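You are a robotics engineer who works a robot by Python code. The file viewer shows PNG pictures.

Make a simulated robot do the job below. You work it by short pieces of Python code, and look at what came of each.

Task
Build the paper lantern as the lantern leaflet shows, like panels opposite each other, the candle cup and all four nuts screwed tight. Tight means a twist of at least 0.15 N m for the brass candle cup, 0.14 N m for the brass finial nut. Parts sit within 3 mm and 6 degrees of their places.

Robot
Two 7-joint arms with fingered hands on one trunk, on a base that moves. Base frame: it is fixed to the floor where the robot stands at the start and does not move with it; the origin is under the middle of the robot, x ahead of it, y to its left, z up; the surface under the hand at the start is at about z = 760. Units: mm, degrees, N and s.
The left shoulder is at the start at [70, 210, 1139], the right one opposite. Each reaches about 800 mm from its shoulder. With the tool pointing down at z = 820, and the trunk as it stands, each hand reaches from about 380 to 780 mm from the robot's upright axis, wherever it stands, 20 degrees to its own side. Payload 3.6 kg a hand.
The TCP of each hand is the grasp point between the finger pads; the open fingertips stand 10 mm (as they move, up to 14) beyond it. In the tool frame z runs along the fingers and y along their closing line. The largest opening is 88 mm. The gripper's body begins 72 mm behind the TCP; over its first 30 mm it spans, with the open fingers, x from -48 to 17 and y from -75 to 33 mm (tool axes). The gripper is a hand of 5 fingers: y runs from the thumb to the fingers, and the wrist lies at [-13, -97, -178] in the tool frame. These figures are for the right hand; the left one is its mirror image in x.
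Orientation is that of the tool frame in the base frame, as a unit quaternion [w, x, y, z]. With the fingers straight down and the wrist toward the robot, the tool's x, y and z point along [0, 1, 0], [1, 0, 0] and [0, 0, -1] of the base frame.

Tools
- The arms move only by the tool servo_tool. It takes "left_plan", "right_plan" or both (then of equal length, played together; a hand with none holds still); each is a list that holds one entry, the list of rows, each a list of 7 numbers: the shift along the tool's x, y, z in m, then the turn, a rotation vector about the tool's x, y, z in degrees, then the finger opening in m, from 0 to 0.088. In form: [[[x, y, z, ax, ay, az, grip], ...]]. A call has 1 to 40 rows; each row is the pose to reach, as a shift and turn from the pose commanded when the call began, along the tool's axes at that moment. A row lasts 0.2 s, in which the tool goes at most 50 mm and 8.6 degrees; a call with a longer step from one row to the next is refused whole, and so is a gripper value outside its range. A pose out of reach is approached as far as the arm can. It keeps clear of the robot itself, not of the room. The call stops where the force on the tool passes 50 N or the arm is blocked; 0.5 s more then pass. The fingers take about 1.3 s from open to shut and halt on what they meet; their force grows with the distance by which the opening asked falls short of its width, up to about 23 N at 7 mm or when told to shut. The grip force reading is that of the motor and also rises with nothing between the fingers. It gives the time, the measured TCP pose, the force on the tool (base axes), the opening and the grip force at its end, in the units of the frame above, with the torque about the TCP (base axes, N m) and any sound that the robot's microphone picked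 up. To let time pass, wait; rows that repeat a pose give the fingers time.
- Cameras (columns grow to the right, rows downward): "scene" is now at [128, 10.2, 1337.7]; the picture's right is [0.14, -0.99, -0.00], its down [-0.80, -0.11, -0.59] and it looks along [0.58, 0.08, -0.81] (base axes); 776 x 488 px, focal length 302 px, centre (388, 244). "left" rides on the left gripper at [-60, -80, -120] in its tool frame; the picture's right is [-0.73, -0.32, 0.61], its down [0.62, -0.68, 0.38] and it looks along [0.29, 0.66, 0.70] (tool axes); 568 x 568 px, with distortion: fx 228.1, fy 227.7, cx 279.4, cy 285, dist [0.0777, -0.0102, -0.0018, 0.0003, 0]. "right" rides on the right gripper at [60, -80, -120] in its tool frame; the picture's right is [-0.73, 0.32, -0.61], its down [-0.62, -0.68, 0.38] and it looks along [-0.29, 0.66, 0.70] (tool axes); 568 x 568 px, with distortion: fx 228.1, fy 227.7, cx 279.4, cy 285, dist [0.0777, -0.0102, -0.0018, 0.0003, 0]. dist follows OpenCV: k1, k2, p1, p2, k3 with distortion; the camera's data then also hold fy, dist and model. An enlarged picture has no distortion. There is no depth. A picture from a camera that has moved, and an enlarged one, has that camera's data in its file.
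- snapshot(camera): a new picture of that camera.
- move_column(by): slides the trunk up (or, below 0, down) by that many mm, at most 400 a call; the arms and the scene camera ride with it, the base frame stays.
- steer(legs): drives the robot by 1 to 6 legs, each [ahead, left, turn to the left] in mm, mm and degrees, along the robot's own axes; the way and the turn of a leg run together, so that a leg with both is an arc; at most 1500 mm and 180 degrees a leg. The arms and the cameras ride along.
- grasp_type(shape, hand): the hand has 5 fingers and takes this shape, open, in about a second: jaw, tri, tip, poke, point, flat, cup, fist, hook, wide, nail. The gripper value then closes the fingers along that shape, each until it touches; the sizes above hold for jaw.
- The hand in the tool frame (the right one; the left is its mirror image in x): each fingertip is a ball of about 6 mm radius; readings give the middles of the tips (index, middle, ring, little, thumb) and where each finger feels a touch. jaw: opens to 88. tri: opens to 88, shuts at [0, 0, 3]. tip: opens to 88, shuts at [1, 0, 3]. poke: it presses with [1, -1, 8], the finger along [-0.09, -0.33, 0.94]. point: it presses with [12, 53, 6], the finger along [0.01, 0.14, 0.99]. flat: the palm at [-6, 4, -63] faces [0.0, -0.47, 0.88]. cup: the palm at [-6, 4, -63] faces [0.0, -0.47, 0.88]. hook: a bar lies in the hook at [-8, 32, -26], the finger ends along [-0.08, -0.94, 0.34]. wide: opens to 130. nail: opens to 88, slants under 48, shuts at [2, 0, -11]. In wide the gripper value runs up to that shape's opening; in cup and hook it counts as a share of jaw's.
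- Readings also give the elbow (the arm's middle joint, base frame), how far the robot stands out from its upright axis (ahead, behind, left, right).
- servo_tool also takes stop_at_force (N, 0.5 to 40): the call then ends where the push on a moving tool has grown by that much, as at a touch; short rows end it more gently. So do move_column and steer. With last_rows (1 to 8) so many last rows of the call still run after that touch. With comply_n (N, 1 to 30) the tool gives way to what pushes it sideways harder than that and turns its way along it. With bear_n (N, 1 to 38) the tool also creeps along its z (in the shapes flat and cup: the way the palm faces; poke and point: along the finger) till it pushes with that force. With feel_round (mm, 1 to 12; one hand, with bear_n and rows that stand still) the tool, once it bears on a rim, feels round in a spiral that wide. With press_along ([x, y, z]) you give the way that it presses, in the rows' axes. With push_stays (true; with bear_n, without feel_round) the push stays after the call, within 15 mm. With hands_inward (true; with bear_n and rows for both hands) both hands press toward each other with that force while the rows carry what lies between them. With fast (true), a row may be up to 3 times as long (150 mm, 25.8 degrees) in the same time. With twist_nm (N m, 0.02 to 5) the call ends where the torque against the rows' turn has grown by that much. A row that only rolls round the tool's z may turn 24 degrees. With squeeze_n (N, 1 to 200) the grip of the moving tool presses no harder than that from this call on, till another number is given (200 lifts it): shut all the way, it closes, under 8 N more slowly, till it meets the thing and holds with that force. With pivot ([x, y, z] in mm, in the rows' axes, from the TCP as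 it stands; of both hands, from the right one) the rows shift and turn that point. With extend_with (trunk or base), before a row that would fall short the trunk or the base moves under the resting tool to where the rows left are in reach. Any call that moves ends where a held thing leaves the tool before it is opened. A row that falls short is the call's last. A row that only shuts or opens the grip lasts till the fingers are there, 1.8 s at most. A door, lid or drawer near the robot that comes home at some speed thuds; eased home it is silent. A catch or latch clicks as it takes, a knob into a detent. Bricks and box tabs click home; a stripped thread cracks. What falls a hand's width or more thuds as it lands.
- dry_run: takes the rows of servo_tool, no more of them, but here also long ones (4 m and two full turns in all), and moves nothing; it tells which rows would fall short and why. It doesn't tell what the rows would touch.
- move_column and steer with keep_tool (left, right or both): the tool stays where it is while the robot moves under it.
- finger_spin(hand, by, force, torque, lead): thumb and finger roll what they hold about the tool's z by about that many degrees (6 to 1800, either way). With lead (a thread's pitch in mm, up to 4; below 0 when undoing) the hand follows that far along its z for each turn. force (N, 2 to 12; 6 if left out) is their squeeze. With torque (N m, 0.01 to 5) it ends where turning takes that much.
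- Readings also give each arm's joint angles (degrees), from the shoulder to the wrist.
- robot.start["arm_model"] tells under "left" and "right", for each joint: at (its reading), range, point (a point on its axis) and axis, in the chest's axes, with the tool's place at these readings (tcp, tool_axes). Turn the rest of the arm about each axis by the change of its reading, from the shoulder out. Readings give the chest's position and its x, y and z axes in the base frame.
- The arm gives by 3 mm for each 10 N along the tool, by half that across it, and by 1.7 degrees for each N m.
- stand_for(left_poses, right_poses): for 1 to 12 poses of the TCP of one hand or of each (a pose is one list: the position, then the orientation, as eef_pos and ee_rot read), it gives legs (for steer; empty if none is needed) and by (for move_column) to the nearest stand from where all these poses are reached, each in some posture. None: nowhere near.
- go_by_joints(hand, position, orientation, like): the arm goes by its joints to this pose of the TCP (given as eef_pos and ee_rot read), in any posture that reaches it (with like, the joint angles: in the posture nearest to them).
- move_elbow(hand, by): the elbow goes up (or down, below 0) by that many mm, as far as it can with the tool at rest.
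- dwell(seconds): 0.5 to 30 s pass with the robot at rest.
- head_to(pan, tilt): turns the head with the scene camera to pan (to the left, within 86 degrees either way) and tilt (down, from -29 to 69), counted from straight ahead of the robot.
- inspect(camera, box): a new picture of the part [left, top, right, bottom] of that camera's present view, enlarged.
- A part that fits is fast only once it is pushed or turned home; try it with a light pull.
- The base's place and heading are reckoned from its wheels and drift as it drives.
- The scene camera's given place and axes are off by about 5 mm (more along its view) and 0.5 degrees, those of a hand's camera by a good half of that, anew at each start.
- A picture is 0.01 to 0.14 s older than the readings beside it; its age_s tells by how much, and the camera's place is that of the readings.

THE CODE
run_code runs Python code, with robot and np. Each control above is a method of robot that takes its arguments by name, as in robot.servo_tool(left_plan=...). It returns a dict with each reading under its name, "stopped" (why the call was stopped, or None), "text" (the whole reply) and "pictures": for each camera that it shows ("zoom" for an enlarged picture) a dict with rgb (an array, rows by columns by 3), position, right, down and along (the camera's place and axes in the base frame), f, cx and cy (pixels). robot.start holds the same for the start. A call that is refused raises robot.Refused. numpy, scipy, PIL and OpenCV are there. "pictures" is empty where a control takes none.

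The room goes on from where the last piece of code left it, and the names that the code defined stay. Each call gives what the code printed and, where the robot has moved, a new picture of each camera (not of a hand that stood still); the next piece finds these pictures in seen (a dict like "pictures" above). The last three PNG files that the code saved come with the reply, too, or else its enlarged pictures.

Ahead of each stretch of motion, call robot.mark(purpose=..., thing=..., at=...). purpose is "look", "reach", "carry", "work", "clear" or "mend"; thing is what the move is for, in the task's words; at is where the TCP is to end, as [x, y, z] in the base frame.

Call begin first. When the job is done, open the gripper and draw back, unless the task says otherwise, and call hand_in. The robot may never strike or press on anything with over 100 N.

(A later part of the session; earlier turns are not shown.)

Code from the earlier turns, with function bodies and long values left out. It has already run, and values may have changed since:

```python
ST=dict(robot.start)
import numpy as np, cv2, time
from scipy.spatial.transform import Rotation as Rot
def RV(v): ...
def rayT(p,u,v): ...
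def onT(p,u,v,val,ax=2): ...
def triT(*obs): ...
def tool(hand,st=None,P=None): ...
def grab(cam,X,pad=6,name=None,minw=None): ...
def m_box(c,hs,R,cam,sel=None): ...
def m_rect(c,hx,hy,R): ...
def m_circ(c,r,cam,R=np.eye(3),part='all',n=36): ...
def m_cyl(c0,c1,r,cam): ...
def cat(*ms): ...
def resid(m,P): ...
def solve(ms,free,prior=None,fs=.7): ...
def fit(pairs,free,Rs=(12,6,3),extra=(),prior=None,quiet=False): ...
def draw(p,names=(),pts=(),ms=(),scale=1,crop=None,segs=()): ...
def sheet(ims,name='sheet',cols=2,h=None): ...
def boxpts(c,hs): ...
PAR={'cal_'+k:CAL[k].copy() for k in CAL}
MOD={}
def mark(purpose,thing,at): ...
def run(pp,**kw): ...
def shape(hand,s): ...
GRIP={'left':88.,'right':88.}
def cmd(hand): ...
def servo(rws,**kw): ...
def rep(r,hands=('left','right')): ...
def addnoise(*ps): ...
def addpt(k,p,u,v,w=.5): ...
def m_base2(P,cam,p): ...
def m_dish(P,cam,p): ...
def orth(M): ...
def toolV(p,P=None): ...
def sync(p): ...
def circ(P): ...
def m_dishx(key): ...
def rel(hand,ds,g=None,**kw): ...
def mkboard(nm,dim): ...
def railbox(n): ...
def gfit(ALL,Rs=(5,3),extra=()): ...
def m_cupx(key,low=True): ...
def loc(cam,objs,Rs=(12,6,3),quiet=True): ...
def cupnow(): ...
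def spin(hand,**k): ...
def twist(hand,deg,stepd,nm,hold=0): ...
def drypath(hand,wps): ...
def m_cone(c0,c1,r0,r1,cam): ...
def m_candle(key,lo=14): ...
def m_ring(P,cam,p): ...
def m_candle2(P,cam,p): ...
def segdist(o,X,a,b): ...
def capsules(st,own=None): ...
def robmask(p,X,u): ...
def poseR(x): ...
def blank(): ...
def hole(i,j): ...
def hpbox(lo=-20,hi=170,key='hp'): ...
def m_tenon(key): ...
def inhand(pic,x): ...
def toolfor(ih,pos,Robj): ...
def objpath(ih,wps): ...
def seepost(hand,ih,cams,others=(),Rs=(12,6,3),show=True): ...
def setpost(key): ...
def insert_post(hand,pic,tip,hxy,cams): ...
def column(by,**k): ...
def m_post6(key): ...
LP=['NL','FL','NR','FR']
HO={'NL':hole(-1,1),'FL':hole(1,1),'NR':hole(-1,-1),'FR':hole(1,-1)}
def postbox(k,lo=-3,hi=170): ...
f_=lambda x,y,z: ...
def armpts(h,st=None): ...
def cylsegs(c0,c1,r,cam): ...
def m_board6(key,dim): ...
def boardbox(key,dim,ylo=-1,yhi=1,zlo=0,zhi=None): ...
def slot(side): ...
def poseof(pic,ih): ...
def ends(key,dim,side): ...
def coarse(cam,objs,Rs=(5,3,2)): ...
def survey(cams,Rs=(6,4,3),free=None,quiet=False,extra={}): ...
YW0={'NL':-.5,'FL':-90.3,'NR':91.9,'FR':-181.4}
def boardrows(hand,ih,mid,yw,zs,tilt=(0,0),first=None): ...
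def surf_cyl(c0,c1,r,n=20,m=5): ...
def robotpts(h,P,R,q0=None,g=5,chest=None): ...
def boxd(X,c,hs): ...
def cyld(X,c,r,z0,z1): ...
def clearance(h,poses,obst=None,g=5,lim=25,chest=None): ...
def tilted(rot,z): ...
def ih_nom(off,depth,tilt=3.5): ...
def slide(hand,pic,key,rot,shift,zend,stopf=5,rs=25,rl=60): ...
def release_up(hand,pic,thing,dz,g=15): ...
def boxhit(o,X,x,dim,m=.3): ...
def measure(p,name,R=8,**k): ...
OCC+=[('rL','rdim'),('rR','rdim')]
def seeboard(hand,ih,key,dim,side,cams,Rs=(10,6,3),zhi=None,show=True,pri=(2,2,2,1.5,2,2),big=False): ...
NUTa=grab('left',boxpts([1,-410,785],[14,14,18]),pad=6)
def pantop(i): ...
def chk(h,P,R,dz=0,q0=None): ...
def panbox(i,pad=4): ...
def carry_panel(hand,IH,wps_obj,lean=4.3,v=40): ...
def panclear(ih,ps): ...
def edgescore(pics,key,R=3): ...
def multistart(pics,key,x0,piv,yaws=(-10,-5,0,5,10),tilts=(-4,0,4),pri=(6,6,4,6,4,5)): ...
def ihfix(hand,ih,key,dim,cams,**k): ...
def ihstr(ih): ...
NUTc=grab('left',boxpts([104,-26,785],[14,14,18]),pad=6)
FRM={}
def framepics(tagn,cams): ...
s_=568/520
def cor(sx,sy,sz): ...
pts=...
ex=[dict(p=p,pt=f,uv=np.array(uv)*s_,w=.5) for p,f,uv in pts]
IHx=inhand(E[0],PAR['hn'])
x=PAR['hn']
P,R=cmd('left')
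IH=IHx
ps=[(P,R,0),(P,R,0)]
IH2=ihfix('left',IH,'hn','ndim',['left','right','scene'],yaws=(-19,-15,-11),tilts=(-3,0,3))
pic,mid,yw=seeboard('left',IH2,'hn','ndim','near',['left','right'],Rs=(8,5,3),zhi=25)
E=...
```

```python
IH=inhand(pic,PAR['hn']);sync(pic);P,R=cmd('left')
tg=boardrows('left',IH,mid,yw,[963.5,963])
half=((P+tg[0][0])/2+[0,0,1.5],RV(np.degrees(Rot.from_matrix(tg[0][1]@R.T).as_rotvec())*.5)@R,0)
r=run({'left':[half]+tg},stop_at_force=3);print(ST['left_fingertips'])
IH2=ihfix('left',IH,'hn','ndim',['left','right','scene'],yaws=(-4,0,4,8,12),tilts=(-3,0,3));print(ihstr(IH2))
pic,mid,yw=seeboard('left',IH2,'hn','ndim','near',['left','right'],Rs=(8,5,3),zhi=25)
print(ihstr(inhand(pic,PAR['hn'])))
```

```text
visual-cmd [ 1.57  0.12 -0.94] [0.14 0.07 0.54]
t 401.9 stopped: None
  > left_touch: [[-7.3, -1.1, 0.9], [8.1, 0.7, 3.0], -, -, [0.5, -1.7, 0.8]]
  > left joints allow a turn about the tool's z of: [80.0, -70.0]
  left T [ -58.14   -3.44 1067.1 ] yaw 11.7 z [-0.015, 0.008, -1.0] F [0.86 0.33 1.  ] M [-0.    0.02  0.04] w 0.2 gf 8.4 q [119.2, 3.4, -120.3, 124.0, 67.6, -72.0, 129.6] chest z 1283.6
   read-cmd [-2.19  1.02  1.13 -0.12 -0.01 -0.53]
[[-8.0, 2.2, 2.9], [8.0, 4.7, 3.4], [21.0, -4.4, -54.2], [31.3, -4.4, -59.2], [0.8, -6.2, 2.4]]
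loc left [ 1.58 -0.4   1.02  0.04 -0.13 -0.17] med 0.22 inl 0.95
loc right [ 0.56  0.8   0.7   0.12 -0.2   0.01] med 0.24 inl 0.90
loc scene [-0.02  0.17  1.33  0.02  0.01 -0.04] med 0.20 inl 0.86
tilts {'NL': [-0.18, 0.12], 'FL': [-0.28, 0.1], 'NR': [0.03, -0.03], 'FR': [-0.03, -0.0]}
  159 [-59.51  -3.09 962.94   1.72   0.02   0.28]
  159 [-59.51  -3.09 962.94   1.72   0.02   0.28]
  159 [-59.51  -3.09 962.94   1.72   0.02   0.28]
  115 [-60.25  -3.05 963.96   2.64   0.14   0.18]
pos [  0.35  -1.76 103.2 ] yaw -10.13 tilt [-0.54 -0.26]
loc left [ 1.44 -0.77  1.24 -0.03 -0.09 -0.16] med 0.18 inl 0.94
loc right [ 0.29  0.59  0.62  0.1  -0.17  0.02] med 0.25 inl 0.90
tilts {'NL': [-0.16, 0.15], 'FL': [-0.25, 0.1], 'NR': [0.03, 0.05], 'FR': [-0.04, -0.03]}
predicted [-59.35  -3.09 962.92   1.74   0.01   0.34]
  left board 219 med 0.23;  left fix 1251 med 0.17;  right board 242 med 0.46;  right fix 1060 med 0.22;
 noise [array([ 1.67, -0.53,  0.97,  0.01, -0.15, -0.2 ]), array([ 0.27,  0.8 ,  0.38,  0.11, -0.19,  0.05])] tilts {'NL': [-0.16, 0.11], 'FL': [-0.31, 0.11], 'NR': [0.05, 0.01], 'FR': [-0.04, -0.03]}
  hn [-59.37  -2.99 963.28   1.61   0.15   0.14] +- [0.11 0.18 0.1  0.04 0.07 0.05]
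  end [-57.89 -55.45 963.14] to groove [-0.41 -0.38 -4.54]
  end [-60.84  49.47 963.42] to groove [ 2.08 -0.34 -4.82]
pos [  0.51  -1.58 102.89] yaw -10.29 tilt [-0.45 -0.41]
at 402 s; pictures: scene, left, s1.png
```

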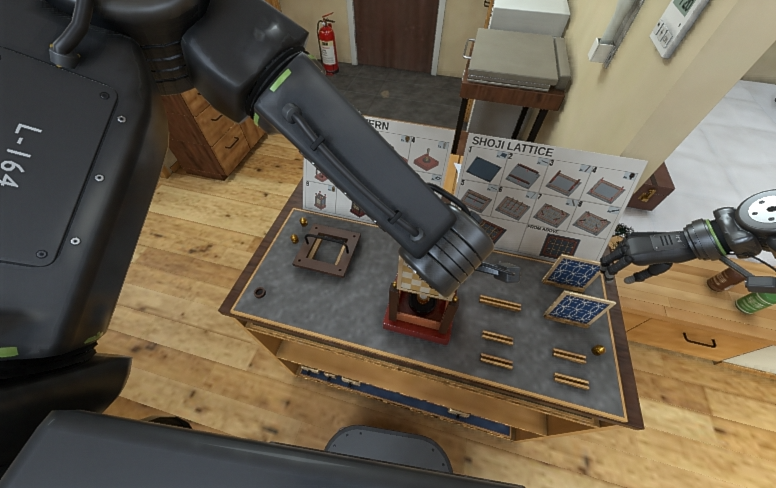

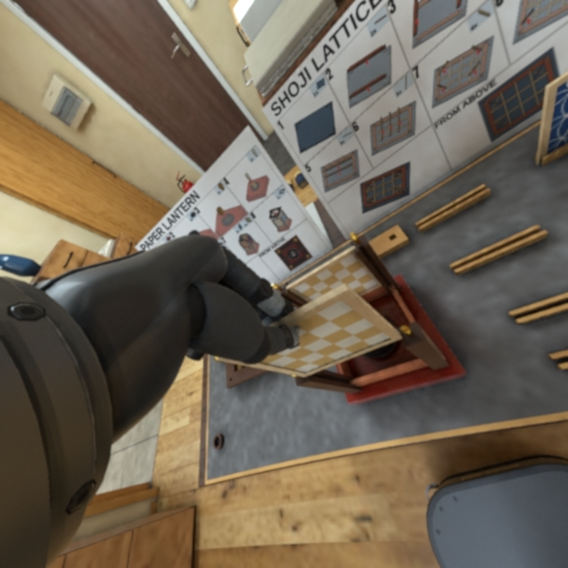

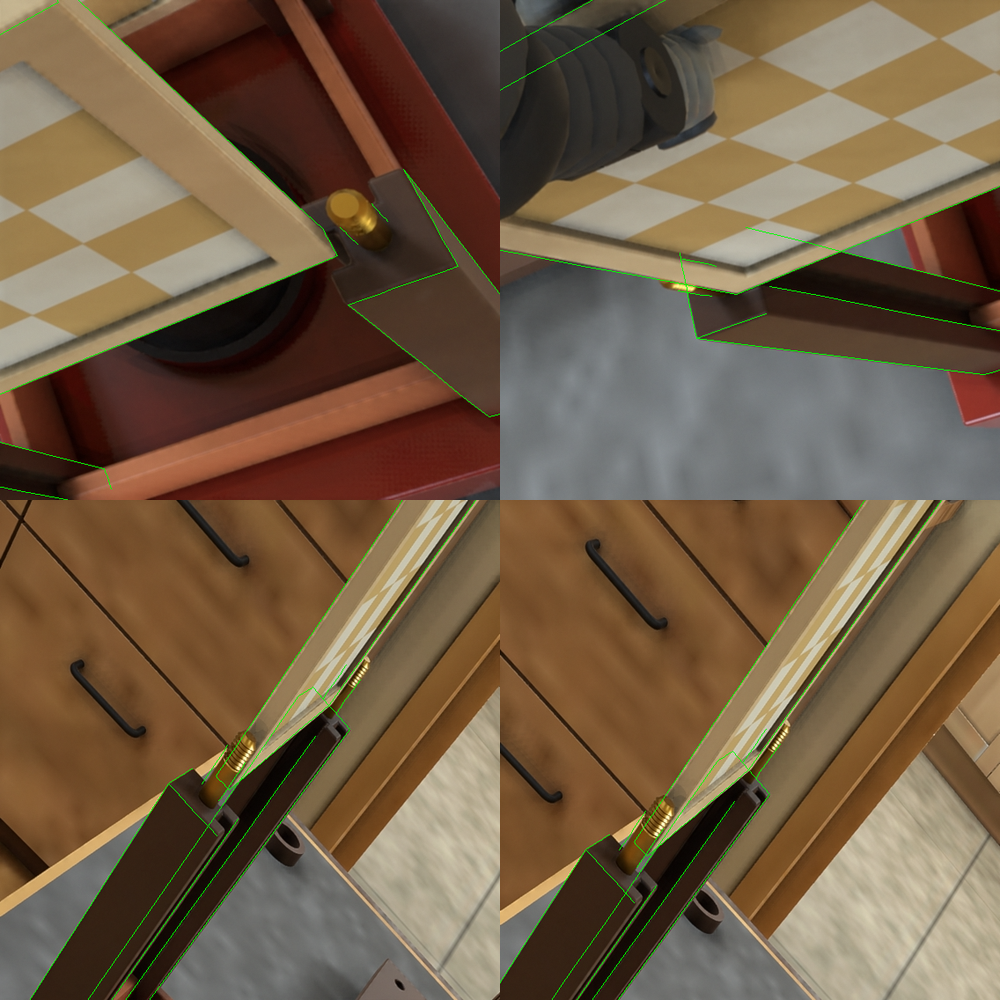

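```python
IH=inhand(pic,PAR['hn']);sync(pic)
r=run({'left':boardrows('left',IH,mid,yw-.5,[961.5,961,958.5,955,951])},stop_at_force=3)
IH2=ihfix('left',IH,'hn','ndim',['left','right'],yaws=(-3,0,3,6),tilts=(0,));print(ihstr(IH2))
pic,mid,yw=seeboard('left',IH2,'hn','ndim','near',['left','right'],Rs=(8,5,3),zhi=25)
print(ihstr(inhand(pic,PAR['hn'])))
```

```text
visual-cmd [-0.63  0.39  0.17] [-0.07 -0.24 -0.28]
t 403.4 stopped: None
  > left_touch: [[-6.9, -0.9, 1.4], [7.8, 0.9, 2.9], -, -, [-0.6, -1.8, 0.1]]
  > left joints allow a turn about the tool's z of: [190.0, -70.0]
  left T [ -58.49   -3.85 1055.5 ] yaw 9.8 z [-0.014, 0.007, -1.0] F [ 0.18 -0.38 -0.6 ] M [ 0.01  0.02 -0.01] w 0.2 gf 8.8 q [118.1, 2.9, -122.3, 124.1, 64.5, -70.3, 130.0] chest z 1286.6
   read-cmd [-2.46  0.39  1.63  0.02  0.3  -0.24]
loc left [ 0.05 -1.63  2.13 -0.06 -0.22 -0.11] med 0.19 inl 0.92
loc right [ 0.5   0.45  0.93  0.13 -0.17 -0.02] med 0.29 inl 0.91
tilts {'NL': [-0.17, -0.01], 'FL': [-0.29, 0.05], 'NR': [0.04, 0.06], 'FR': [0.01, -0.07]}
  147 [-59.04  -2.75 951.8    0.68   0.3    0.23]
  146 [-59.06  -2.78 951.8    0.7    0.28   0.23]
  146 [-59.06  -2.78 951.8    0.7    0.28   0.23]
  113 [-57.82  -1.74 953.27   4.51   0.16   0.28]
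pos [  0.64  -1.33 103.27] yaw -9.32 tilt [-0.26 -0.37]
loc left [ 0.15 -1.36  1.84 -0.   -0.24 -0.11] med 0.23 inl 0.90
loc right [ 0.95  0.98  1.24  0.2  -0.22 -0.03] med 0.34 inl 0.91
tilts {'NL': [-0.21, -0.03], 'FL': [-0.3, 0.06], 'NR': [0.06, 0.17], 'FR': [0.03, -0.02]}
predicted [-59.19  -2.79 951.93   0.65   0.31   0.18]
  left board 217 med 0.17;  left fix 1218 med 0.19;  right board 248 med 0.41;  right fix 1073 med 0.25;
 noise [array([ 0.06, -1.96,  2.  , -0.1 , -0.23, -0.12]), array([ 1.02,  0.68,  0.95,  0.15, -0.24, -0.01])] tilts {'NL': [-0.18, 0.01], 'FL': [-0.31, 0.09], 'NR': [0.08, 0.15], 'FR': [0.01, 0.01]}
  hn [-58.77  -2.73 951.88   0.63   0.33   0.21] +- [0.11 0.16 0.09 0.04 0.07 0.05]
  end [-58.19 -55.21 951.58] to groove [ 0.23 -0.63  7.02]
  end [-59.35  49.75 952.19] to groove [ 0.35 -0.62  6.42]
pos [  0.74  -1.06 103.39] yaw -9.41 tilt [-0.25 -0.42]
at 403 s; pictures: scene, left, s1.png
```

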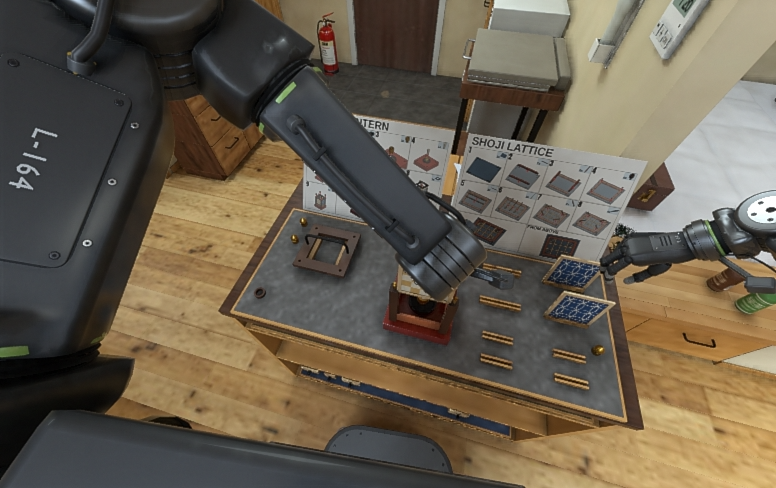

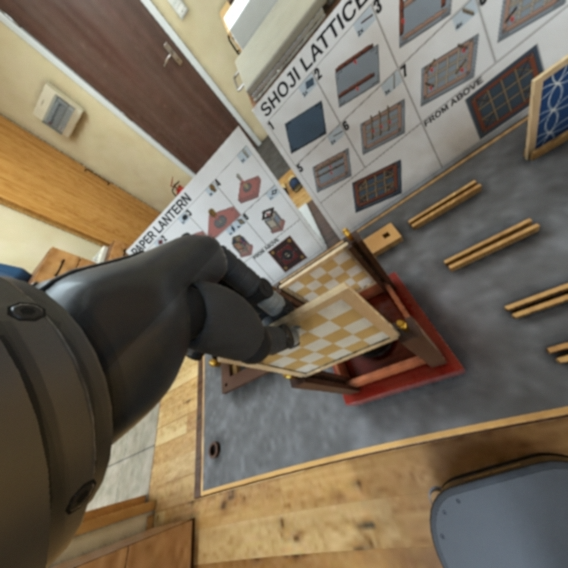

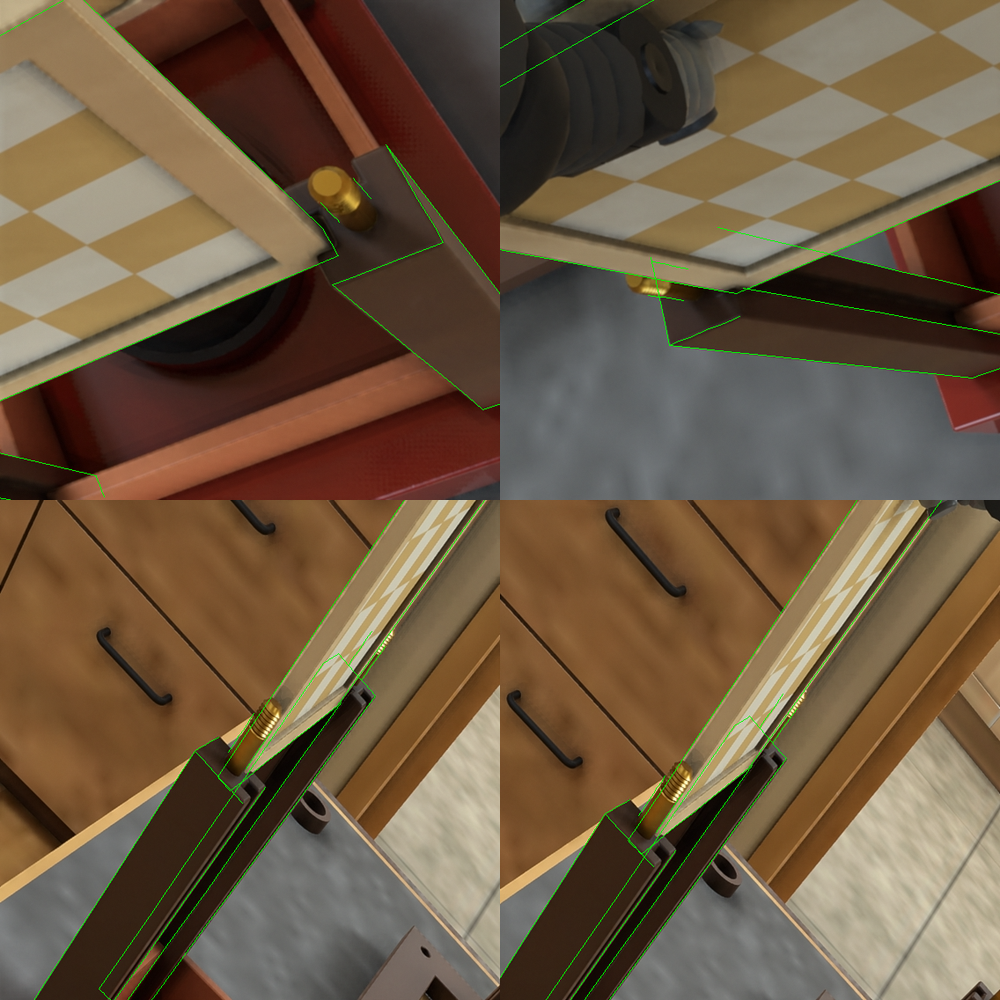

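```python
def slide2(hand,pic,key,rot,shift,zend,stopf=3,rl=14,drift=0):
    P,R=toolV(pic);sync(pic);pv=P+R@np.array([0,-1.3,2.7]);D=PAR[key][2]-zend
    zs=list(np.linspace(0,D,max(1,int(D/8))+1)[1:]);ps=[]
    for z in zs:
        Q=RV(np.array(rot,float)*np.clip(z/min(rl,D),0,1)+[0,0,drift*z/D]);ps.append((pv+Q@(P-pv)+[0,0,-z]+np.array(shift,float)*min(1,z/min(25,D)),Q@R,0))
    return run({hand:ps},stop_at_force=stopf)
mark('carry','chequered panel',np.r_[slot('near')[:2],946])
IH=inhand(pic,PAR['hn'])
r=slide2('left',pic,'hn',[-.3,-.2,-.3],[-.3,-.1,0],846,drift=-1.0)
IH2=ihfix('left',IH,'hn','ndim',['left','right'],yaws=(-3,0,3),tilts=(0,));print(ihstr(IH2))
pic,mid,yw=seeboard('left',IH2,'hn','ndim','near',['left','right'],Rs=(8,5,3),show=False)
E=[grab('left',boardbox('hn','ndim',-1,-.4,90,115),pad=8),grab('left',boardbox('hn','ndim',.4,1,90,115),pad=8),grab('left',boardbox('hn','ndim',-1,1,-10,10),pad=8),grab('right',boardbox('hn','ndim'),pad=10)]
sheet([draw(p,['hn']) for p in E],'s1',h=450)
```

```text
visual-cmd [-0.35  0.06  1.37] [ 0.13  0.19 -0.  ]
t 408.1 stopped: None
  > left_touch: [[-6.6, -1.3, -0.2], [7.9, 0.3, 4.0], -, -, [-0.5, -2.9, 2.0]]
  > left joints allow a turn about the tool's z of: [270.0, -70.0]
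  left T [-58.26  -4.67 948.8 ] yaw 8.9 z [-0.004, 0.002, -1.0] F [ 0.73 -0.05  0.3 ] M [0.02 0.03 0.01] w 0.2 gf 8.2 q [101.3, -1.1, -131.1, 117.2, 47.3, -71.7, 136.5] chest z 1283.3
   read-cmd [-1.57 -0.37 -0.56 -0.11 -0.23  0.14]
loc left [ 0.72 -0.8   0.99  0.04 -0.2  -0.2 ] med 0.32 inl 0.86
loc right [ 0.95 -0.01  0.62  0.06 -0.21 -0.03] med 0.25 inl 0.91
tilts {'NL': [-0.17, 0.38], 'FL': [0.01, 0.04], 'NR': [0.03, 0.02], 'FR': [-0.15, -0.06]}
  96 [-57.51  -0.02 843.65   1.05   1.45   0.  ]
  95 [-57.51  -0.1  843.63   1.05   1.41  -0.  ]
  60 [-55.63  -9.41 842.77  -3.88  -4.1   -0.13]
pos [  3.78  -0.81 104.53] yaw -7.93 tilt [ 1.21 -0.33]
loc left [ 0.69 -0.82  1.01  0.03 -0.2  -0.22] med 0.30 inl 0.87
loc right [ 1.06 -0.02  0.61  0.05 -0.22 -0.04] med 0.26 inl 0.91
tilts {'NL': [-0.23, 0.36], 'FL': [0.0, 0.03], 'NR': [0.02, 0.02], 'FR': [-0.17, -0.06]}
predicted [-57.54  -0.01 843.64   1.07   1.44   0.01]
  left board 163 med 0.26;  left fix 807 med 0.30;  right board 178 med 0.31;  right fix 1104 med 0.25;
 noise [array([ 1.09, -0.9 ,  1.07, -0.01, -0.29, -0.27]), array([ 0.85, -0.24,  0.62,  0.04, -0.2 , -0.02])] tilts {'NL': [-0.32, 0.36], 'FL': [0.06, 0.02], 'NR': [0.07, 0.0], 'FR': [-0.19, -0.1]}
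  hn [-57.49   0.64 843.68   1.11   1.71  -0.07] +- [0.05 0.35 0.13 0.06 0.16 0.05]
  end [-56.48 -51.81 842.11] to groove [ -1.8   -3.83 116.49]
  end [-58.51  53.08 845.25] to groove [  0.36  -3.77 113.35]
at 408 s; pictures: scene, left, s1.png
```

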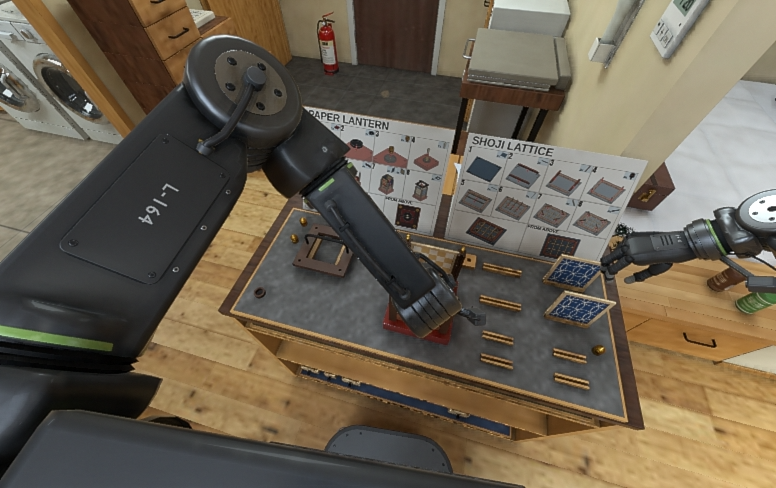

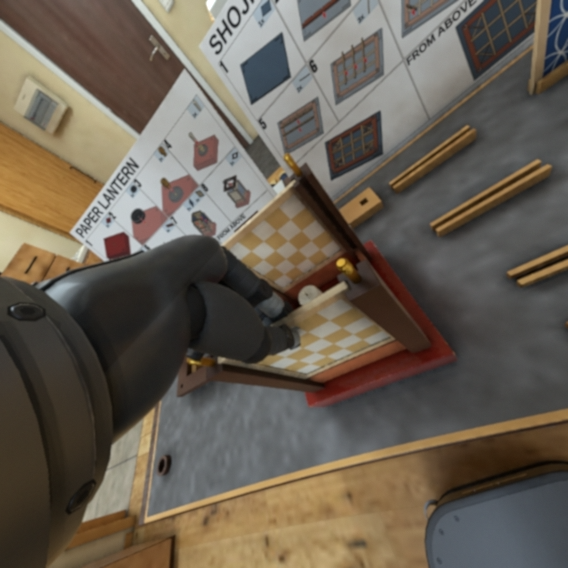

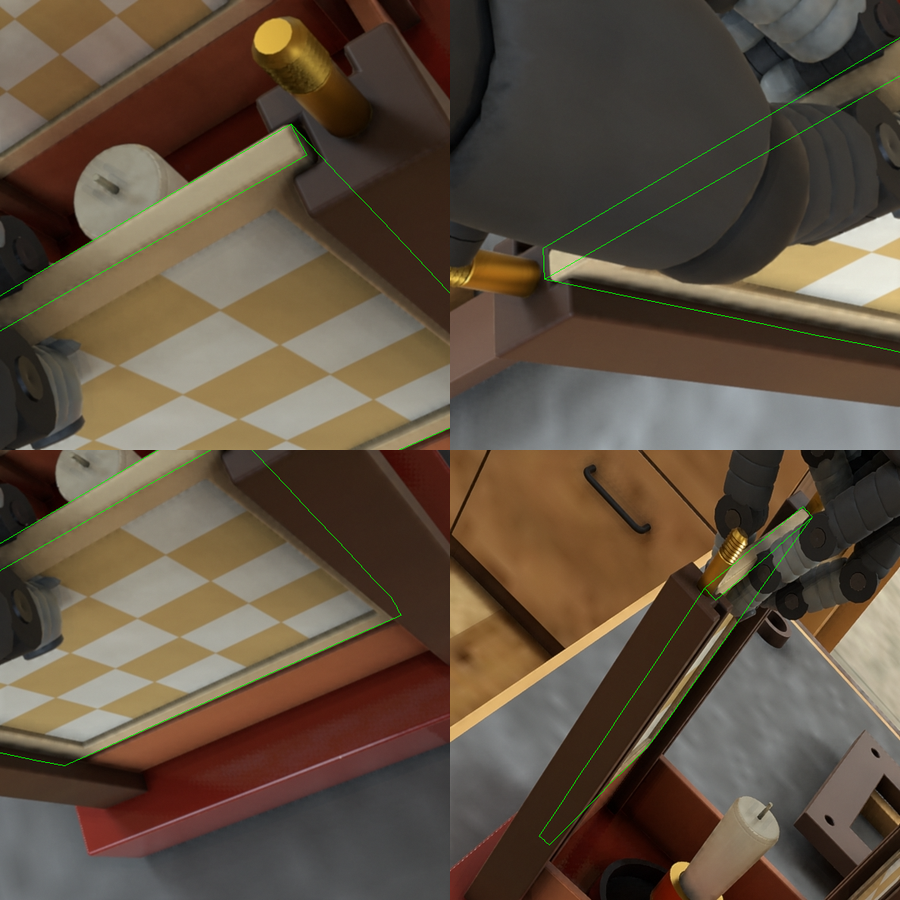

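```python
sync(pic);p0,R0_=cmd('left');p1=p0+[0,0,-2.2]
r=run({'left':[(p0+[0,0,-1.2],R0_,0),(p1,R0_,0)]},stop_at_force=2.5)
p1,R0_=cmd('left');mark('clear','chequered panel',p1+[0,0,55]);GRIP['left']=18
r=run({'left':[(p1,R0_,18),(p1+[0,0,8],R0_,18),(p1+[0,0,28],R0_,18)]})
OCC.append(('pN','ndim'))
SV=survey(['left','right'],free=[3,4,5],quiet=True)
E=[grab('left',boardbox('pN','ndim',-1,-.4,95,115),pad=8),grab('left',boardbox('pN','ndim',.4,1,95,115),pad=8),grab('left',boardbox('pN','ndim',-1,1,-10,115),pad=8),grab('right',boardbox('pN','ndim'),pad=10)]
sheet([draw(p,['pN']) for p in E],'s1',h=450)
sheet([draw(FRM[k]) for k in FRM if k[2]=='fr'],'s2',cols=2,h=620)
```

```text
visual-cmd [ 0.8   0.21 -1.35] [ 0.03 -0.36  0.34]
t 408.8 stopped: None
  > left_touch: [[-5.1, -1.2, 0.4], [8.1, -0.2, 2.4], -, -, [0.1, -2.7, 2.5]]
  > left joints allow a turn about the tool's z of: [270.0, -70.0]
  left T [-57.    -5.33 946.4 ] yaw 8.9 z [-0.004, 0.002, -1.0] F [-1.1   0.18  1.7 ] M [-0.01  0.   -0.01] w 0.2 gf 7.7 q [101.0, -1.2, -131.2, 116.9, 47.0, -71.7, 136.6] chest z 1283.3
   read-cmd [-1.12 -1.23  0.59 -0.14  0.13 -0.21]
t 411.2 stopped: None
  > left joints allow a turn about the tool's z of: [220.0, -80.0]
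  left T [-56.3   -3.35 973.9 ] yaw 8.9 z [-0.004, 0.002, -1.0] F [-0.08 -1.14  0.4 ] M [ 0.01  0.01 -0.04] w 16.3 gf 0.0 q [104.3, 0.6, -128.3, 119.6, 50.2, -72.6, 134.7] chest z 1283.3
   read-cmd [-0.42  0.75  0.09 -0.14  0.13 -0.21]
loc left [ 1.72  0.5   2.09  0.02 -0.17 -0.08] med 0.36 inl 0.88
loc right [ 0.53  0.34  0.73  0.12 -0.17 -0.01] med 0.26 inl 0.91
tilts {'NL': [-0.36, 0.26], 'FL': [-0.27, 0.09], 'NR': [0.09, 0.06], 'FR': [0.0, -0.05]}
at 411 s; pictures: scene, left, s1.png, s2.png
```

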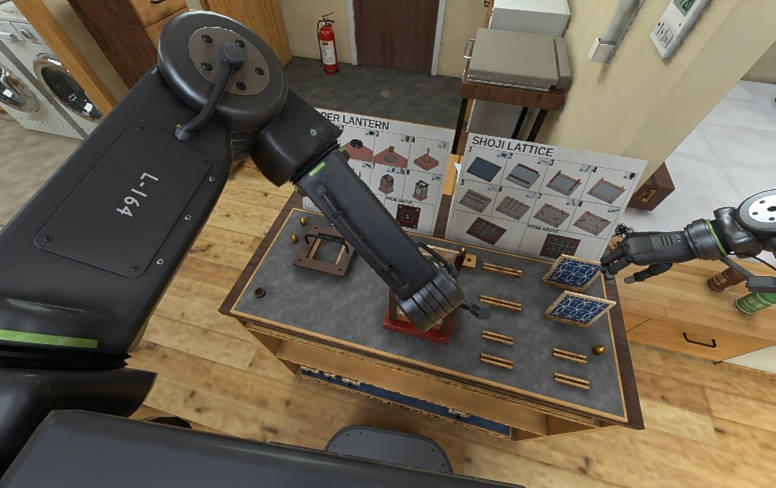

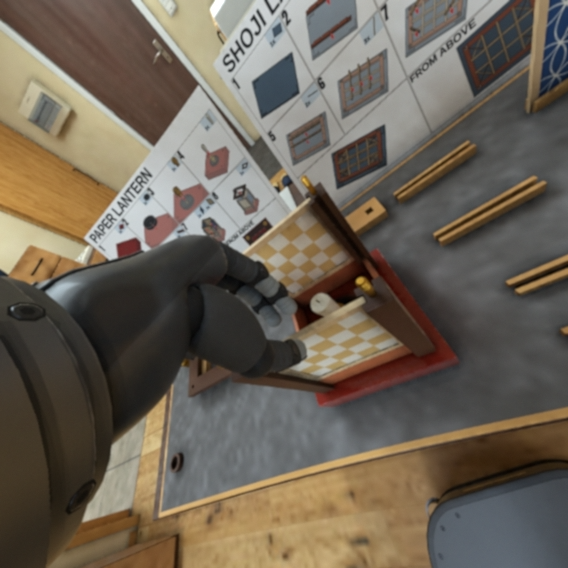

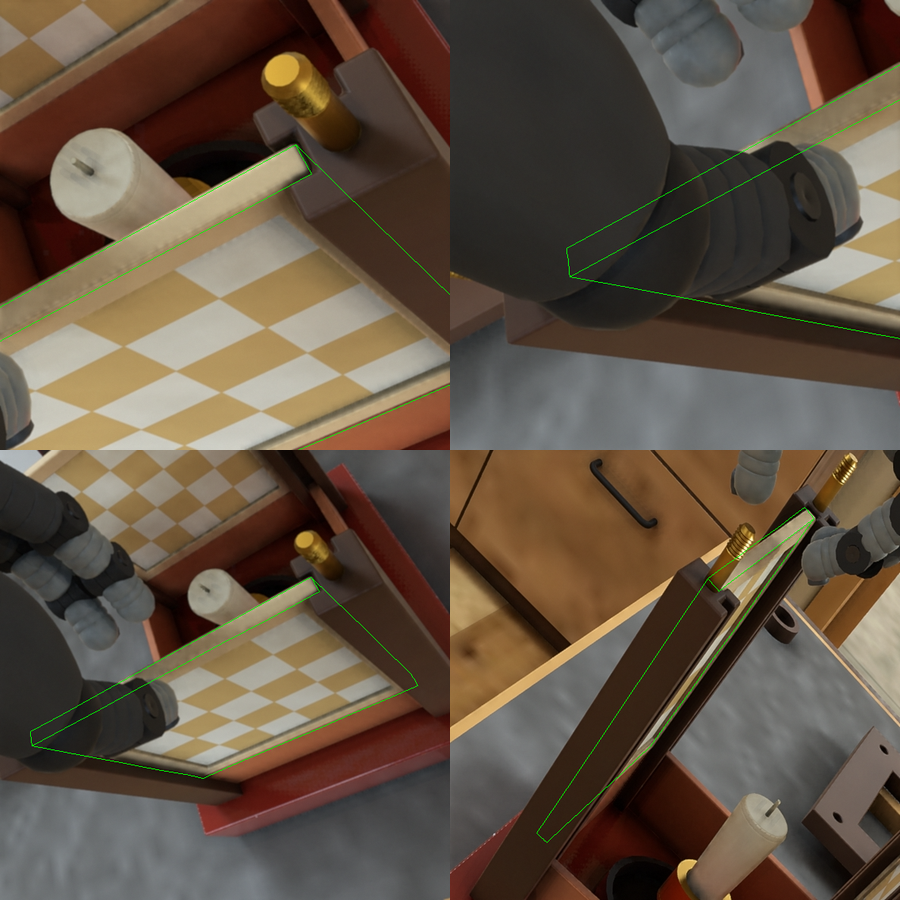

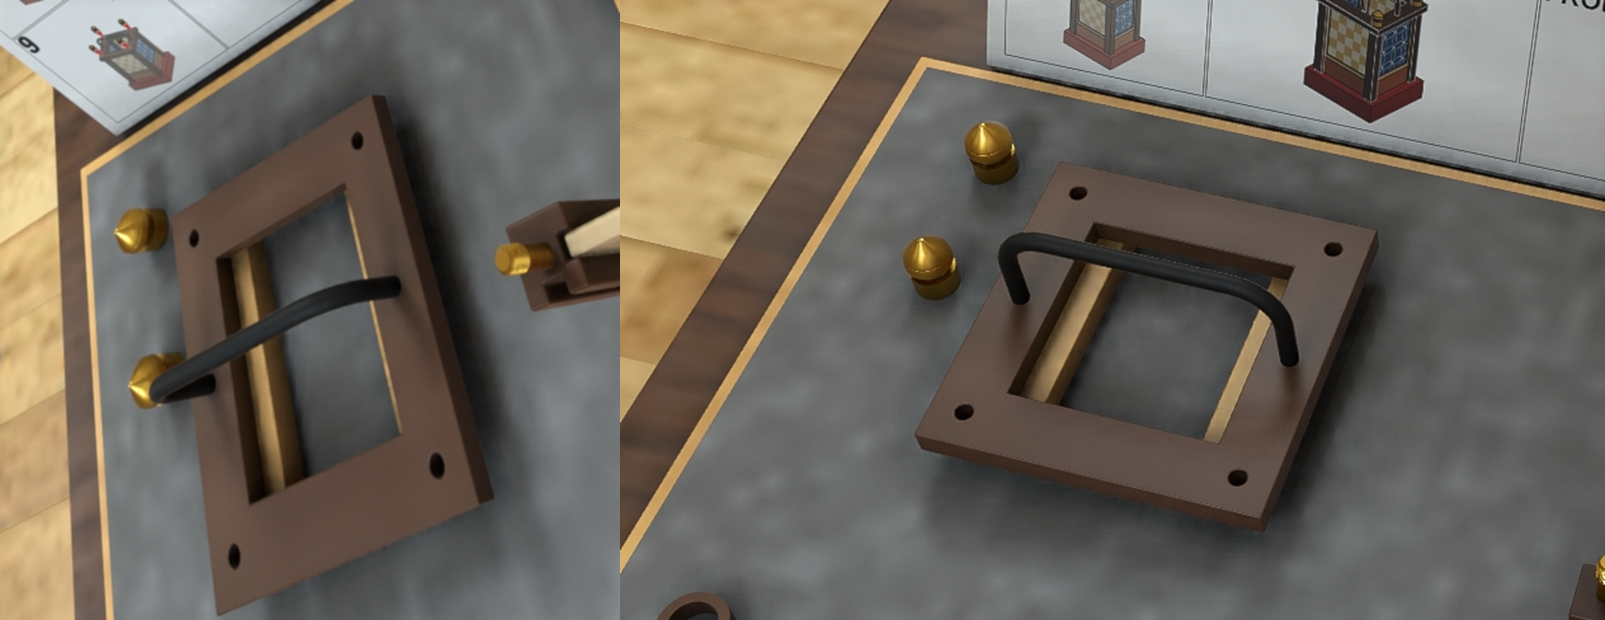

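```python
pl,psn=FRM['a','left','fr'],FRM['a','scene','fr']
sl=568/620;ss=488/620
def T2(a,b):
    X,e=triT((pl,a[0]*sl,a[1]*sl),(psn,(b[0]-620)*ss,b[1]*ss));return X,e
for nm,a,b in[('hFR',(357,141),(1333,249)),('hFL',(194,238),(1078,193)),('hNL',(234,556),(963,411)),('hNR',(436,465),(1237,477)),('cFR',(373,97),(1378,231)),('cFL',(173,216),(1061,162)),('cNL',(217,614),(915,435)),('cNR',(479,503),(1267,517)),('bNR',(494,496),(1263,531)),('iFL',(217,260),(1094,223)),('iNR',(401,433),(1220,443)),('footR',(396,288),(1290,360)),('tip1',(115,233),(985,123)),('tip2',(129,385),(922,238))]:
    print(nm,*T2(a,b))
```

```text
hFR [151.65 225.84 796.58] [0.1 0.1]
hFL [151.08 342.11 796.25] [0.25 0.25]
hNL [ 34.92 341.68 796.23] [0.17 0.17]
hNR [ 35.77 225.47 796.08] [0.27 0.27]
cFR [164.97 210.   797.43] [0.28 0.28]
cFL [165.9  356.71 795.18] [0.21 0.21]
cNL [ 20.22 355.91 795.56] [0.69 0.69]
cNR [ 21.03 207.52 798.79] [0.76 0.76]
bNR [ 21.57 210.76 784.33] [0.15 0.15]
iFL [137.38 328.75 796.02] [0.17 0.17]
iNR [ 48.37 237.45 797.34] [0.75 0.75]
footR [ 92.94 223.89 796.73] [0.02 0.02]
tip1 [170.86 392.91 804.07] [0.03 0.03]
tip2 [106.55 392.52 802.39] [0.27 0.27]
at 411 s; pictures: none, as the robot has not moved
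```

```python
PAR['fdim']=np.array([73.,10.5,45.,58.15,3.8,60.,52.,4.])  # half, thickness, inner half, hole place, hole r, handle half span, bar height over top, bar r
PAR['frame']=np.array([93.3,283.8,785.7,.3,0,0])
def m_frame(key):
    def f_(P,cam,p):
        x=P[key];R=poseR(x);hf,t,hi,hp_,hr_,hs,hb,rb=P['fdim'];o=x[:3];top=o+R[:,2]*t
        ms=[m_box(o+R[:,2]*t/2,[hf,hf,t/2],R,cam),m_rect(top,hi,hi,R)]
        up=(cam-top)@R[:,2]>0
        if not up: ms[1]=m_rect(o,hi,hi,R)
        for i in(-1,1):
            for j in(-1,1):ms.append(m_circ((top if up else o)+R@[i*hp_,j*hp_,0],hr_,cam,R,n=12))
        ms.append(m_cyl(top+R@[0,-32,hb],top+R@[0,32,hb],rb,cam))
        for j in(-1,1):ms.append(m_cyl(top+R@[0,j*hs,3],top+R@[0,j*hs,24],rb,cam))
        return cat(*ms)
    return f_
MOD['frame']=m_frame('frame')
o,d=rayT(psn,(1150-620)*ss,268*ss);print('bar at u=93',o+d*(93-o[0])/d[0]);o,d=rayT(pl,250*sl,340*sl);print(o+d*(93-o[0])/d[0])
PAR['fdim'][6]=onT(psn,(1150-620)*ss,268*ss,93,0)[2]-796.2
ms=fit([(pl,'frame'),(psn,'frame')],['frame','fdim'],Rs=(10,6,3),prior={'frame':(PAR['frame'].copy(),[3,3,3,2,.2,.2])})
sheet([draw(pl,['frame']),draw(psn,['frame'])],'s1',h=620)
sheet([draw(p) for p in (NUTa,NUTc,FRM['a','left','n1'],FRM['a','right','nB'],FRM['a','right','nR'],FRM['a','scene','n2'])],'s2',cols=3,h=450)
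```

```text
bar at u=93 [ 93.   277.73 839.83]
[ 93.   272.9  839.23]
fit med 0.12 px
  frame [ 93.41 283.73 784.66   0.38  -0.02   0.01] +- [0.12 0.2  0.4  0.09 0.13 0.13]
  fdim [73.04 11.47 45.36 58.17  3.45 59.21 44.65  3.83] +- [0.11 0.4  0.14 0.19 0.18 0.54 0.55 0.15]
at 411 s; pictures: s1.png, s2.png
```

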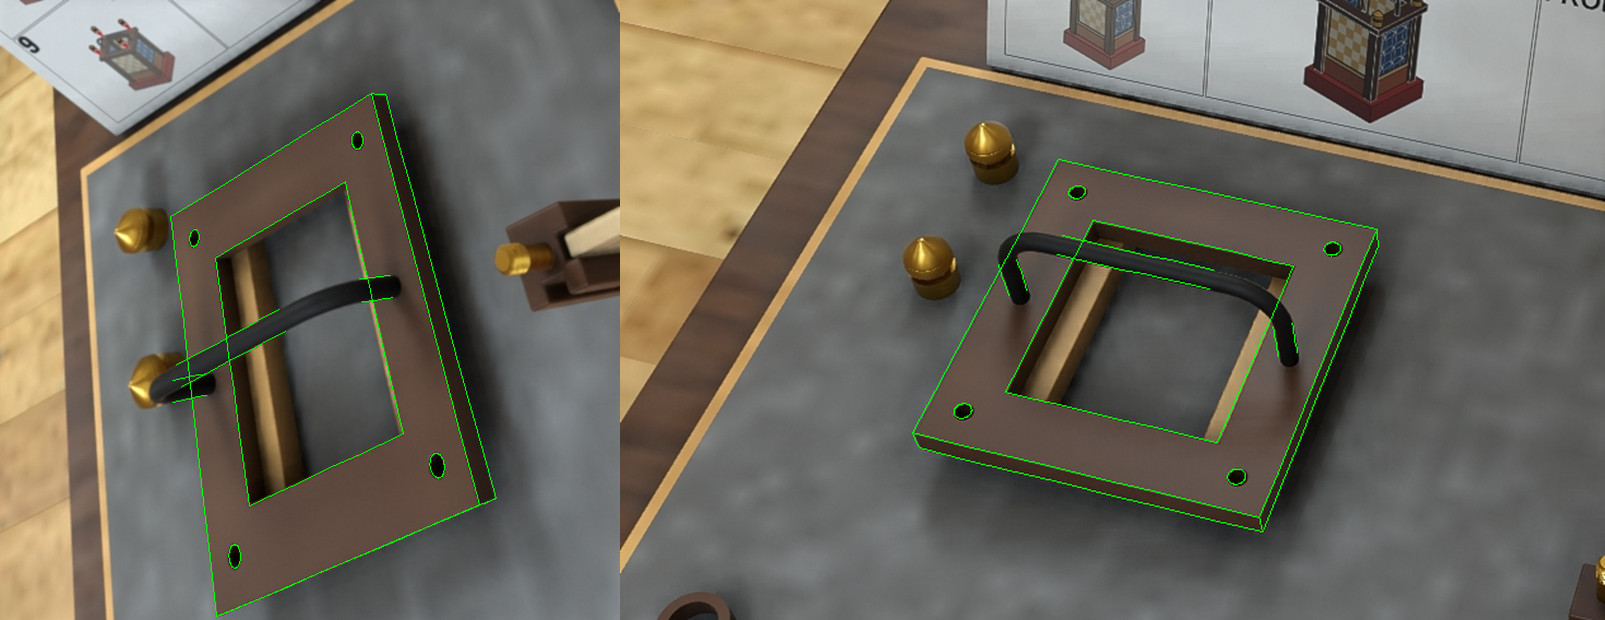

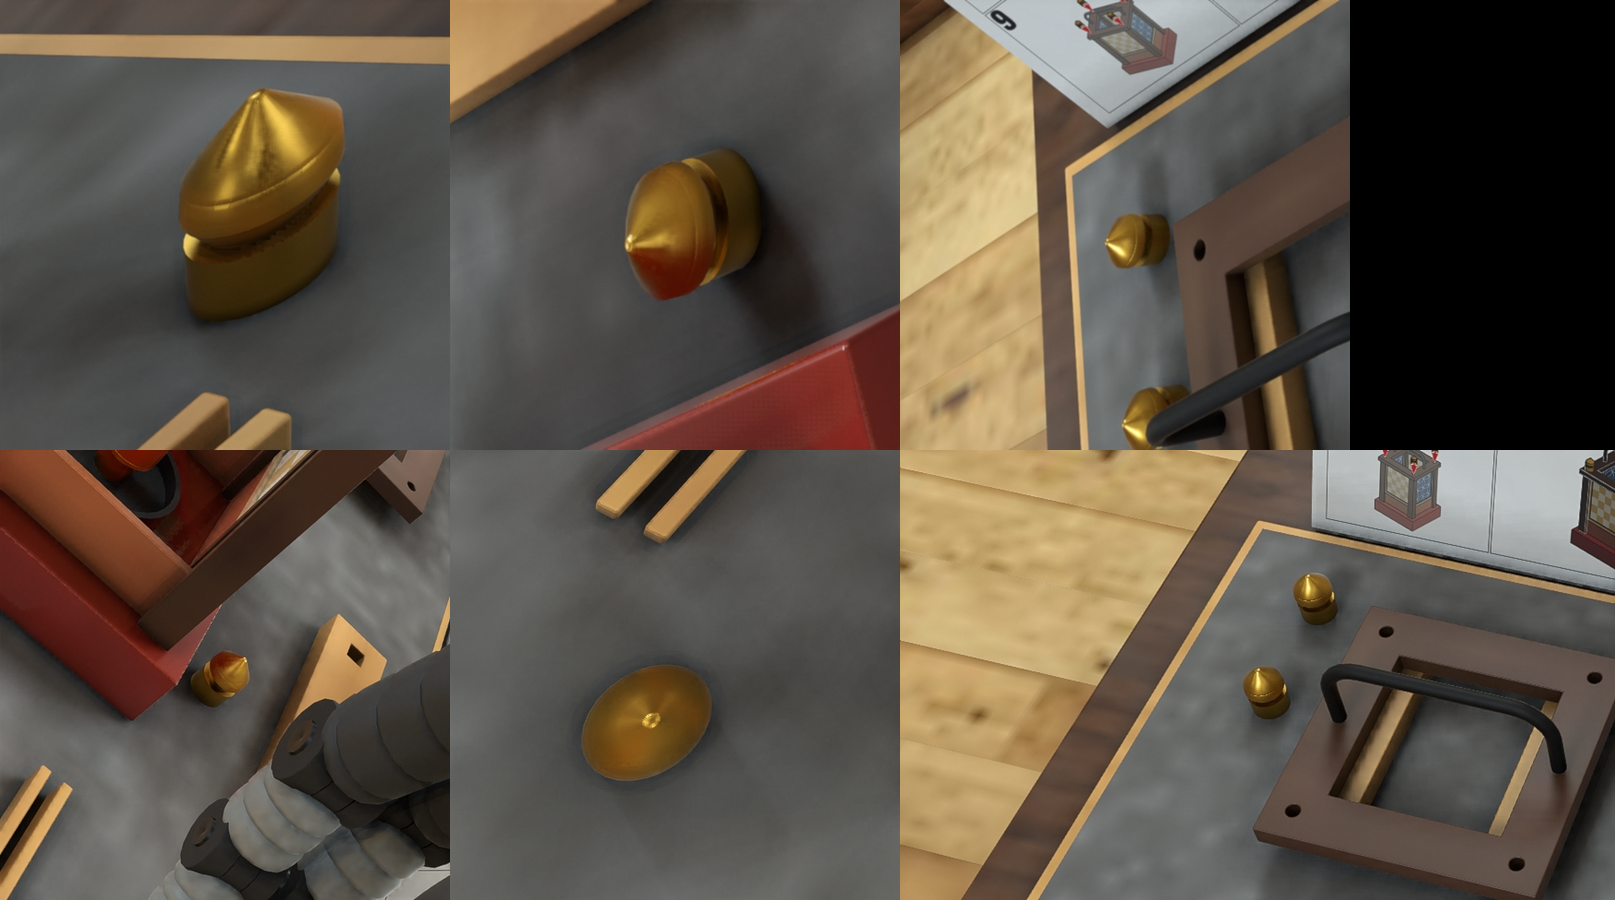

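```python
PAR['udim']=np.array([10.5,12.,11.,18.,22.,31.5])  # lower r, lower h, bulb r, band low, band high, tip
def m_nut(key):
    def f_(P,cam,p):
        x=P[key];o=x[:3];R=RV([x[3],x[4],0]);a=R[:,2];r1,h1,r2,z2,z3,H=P['udim']
        ms=[m_cyl(o+a*1,o+a*(h1-1),r1,cam),m_circ(o,r1,cam,R,'near',n=24),m_cyl(o+a*z2,o+a*z3,r2,cam)]
        # cone outline, seen from the side
        cl=R.T@(cam-(o+a*H));hh=H-z3;rho=np.hypot(cl[0],cl[1]);c=-cl[2]*r2/(hh*rho)
        ph=np.arctan2(cl[1],cl[0]);A=[];B=[];V=[]
        for s in(-1,1):
            an=ph+s*np.arccos(np.clip(c,-1,1));e=o+R@np.array([r2*np.cos(an),r2*np.sin(an),z3]);t=o+a*H
            A.append(e+(t-e)*.1);B.append(e+(t-e)*.85);V.append(abs(c)<.9)
        ms.append((np.array(A),np.array(B),np.array(V)))
        A,B,V=m_circ(o+a*z3,r2,cam,R,'all',n=24);an=np.arange(24)*2*np.pi/24
        V=(np.cos(an-ph)<-.15)&(np.cos(an-ph)>c+.1);ms.append((A,B,V))
        return cat(*ms)
    return f_
NP={'nR':[(NUTa,(260,90)),(FRM['a','right','nR'],(201,270))],'nB':[(NUTc,(180,243)),(FRM['a','right','nB'],(247,208))]}
k4=568/450
for k,L in NP.items():
    X,e=triT(*[(p,uv[0]*k4,uv[1]*k4) for p,uv in L]);print(k,X,e);PAR[k]=np.r_[X[:2],771.6,0,0];MOD[k]=m_nut(k)
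PAR['n1']=np.r_[170.9,392.9,771.6,0,0];PAR['n2']=np.r_[106.5,392.5,771.6,0,0];MOD['n1']=m_nut('n1');MOD['n2']=m_nut('n2')
prs=[(NUTa,'nR'),(FRM['a','right','nR'],'nR'),(FRM['a','scene','nR'],'nR'),(NUTc,'nB'),(FRM['a','right','nB'],'nB'),(FRM['a','left','n1'],'n1'),(FRM['a','scene','n1'],'n1'),(FRM['a','scene','n2'],'n2'),(FRM['a','left','n2'],'n2')]
fr={k:[0,1] for k in('nR','nB','n1','n2')};fr['udim']=None
ms=fit(prs,fr,Rs=(14,8,5,3),prior={'udim':(PAR['udim'].copy(),[1,1,1,1,1,1])})
sheet([draw(p,[k]) for p,k in prs if p['cam']!='scene'][:6],'s2',cols=3,h=450)
```

```text
nR [   1.61 -418.67  800.92] [0.4 0.4]
nB [102.83 -30.18 803.88] [0.51 0.51]
fit med 0.46 px
  nR [   0.61 -417.8   771.6     0.      0.  ] +- [0.06 0.05 0.   0.   0.  ]
  nB [103.04 -28.03 771.6    0.     0.  ] +- [0.04 0.07 0.   0.   0.  ]
  n1 [172.66 395.9  771.6    0.     0.  ] +- [0.1  0.14 0.   0.   0.  ]
  n2 [106.88 393.46 771.6    0.     0.  ] +- [0.09 0.15 0.   0.   0.  ]
  udim [ 9.86 12.   10.05 18.   19.96 31.2 ] +- [0.03 1.   0.04 1.   0.11 0.13]
at 411 s; pictures: s2.png
```

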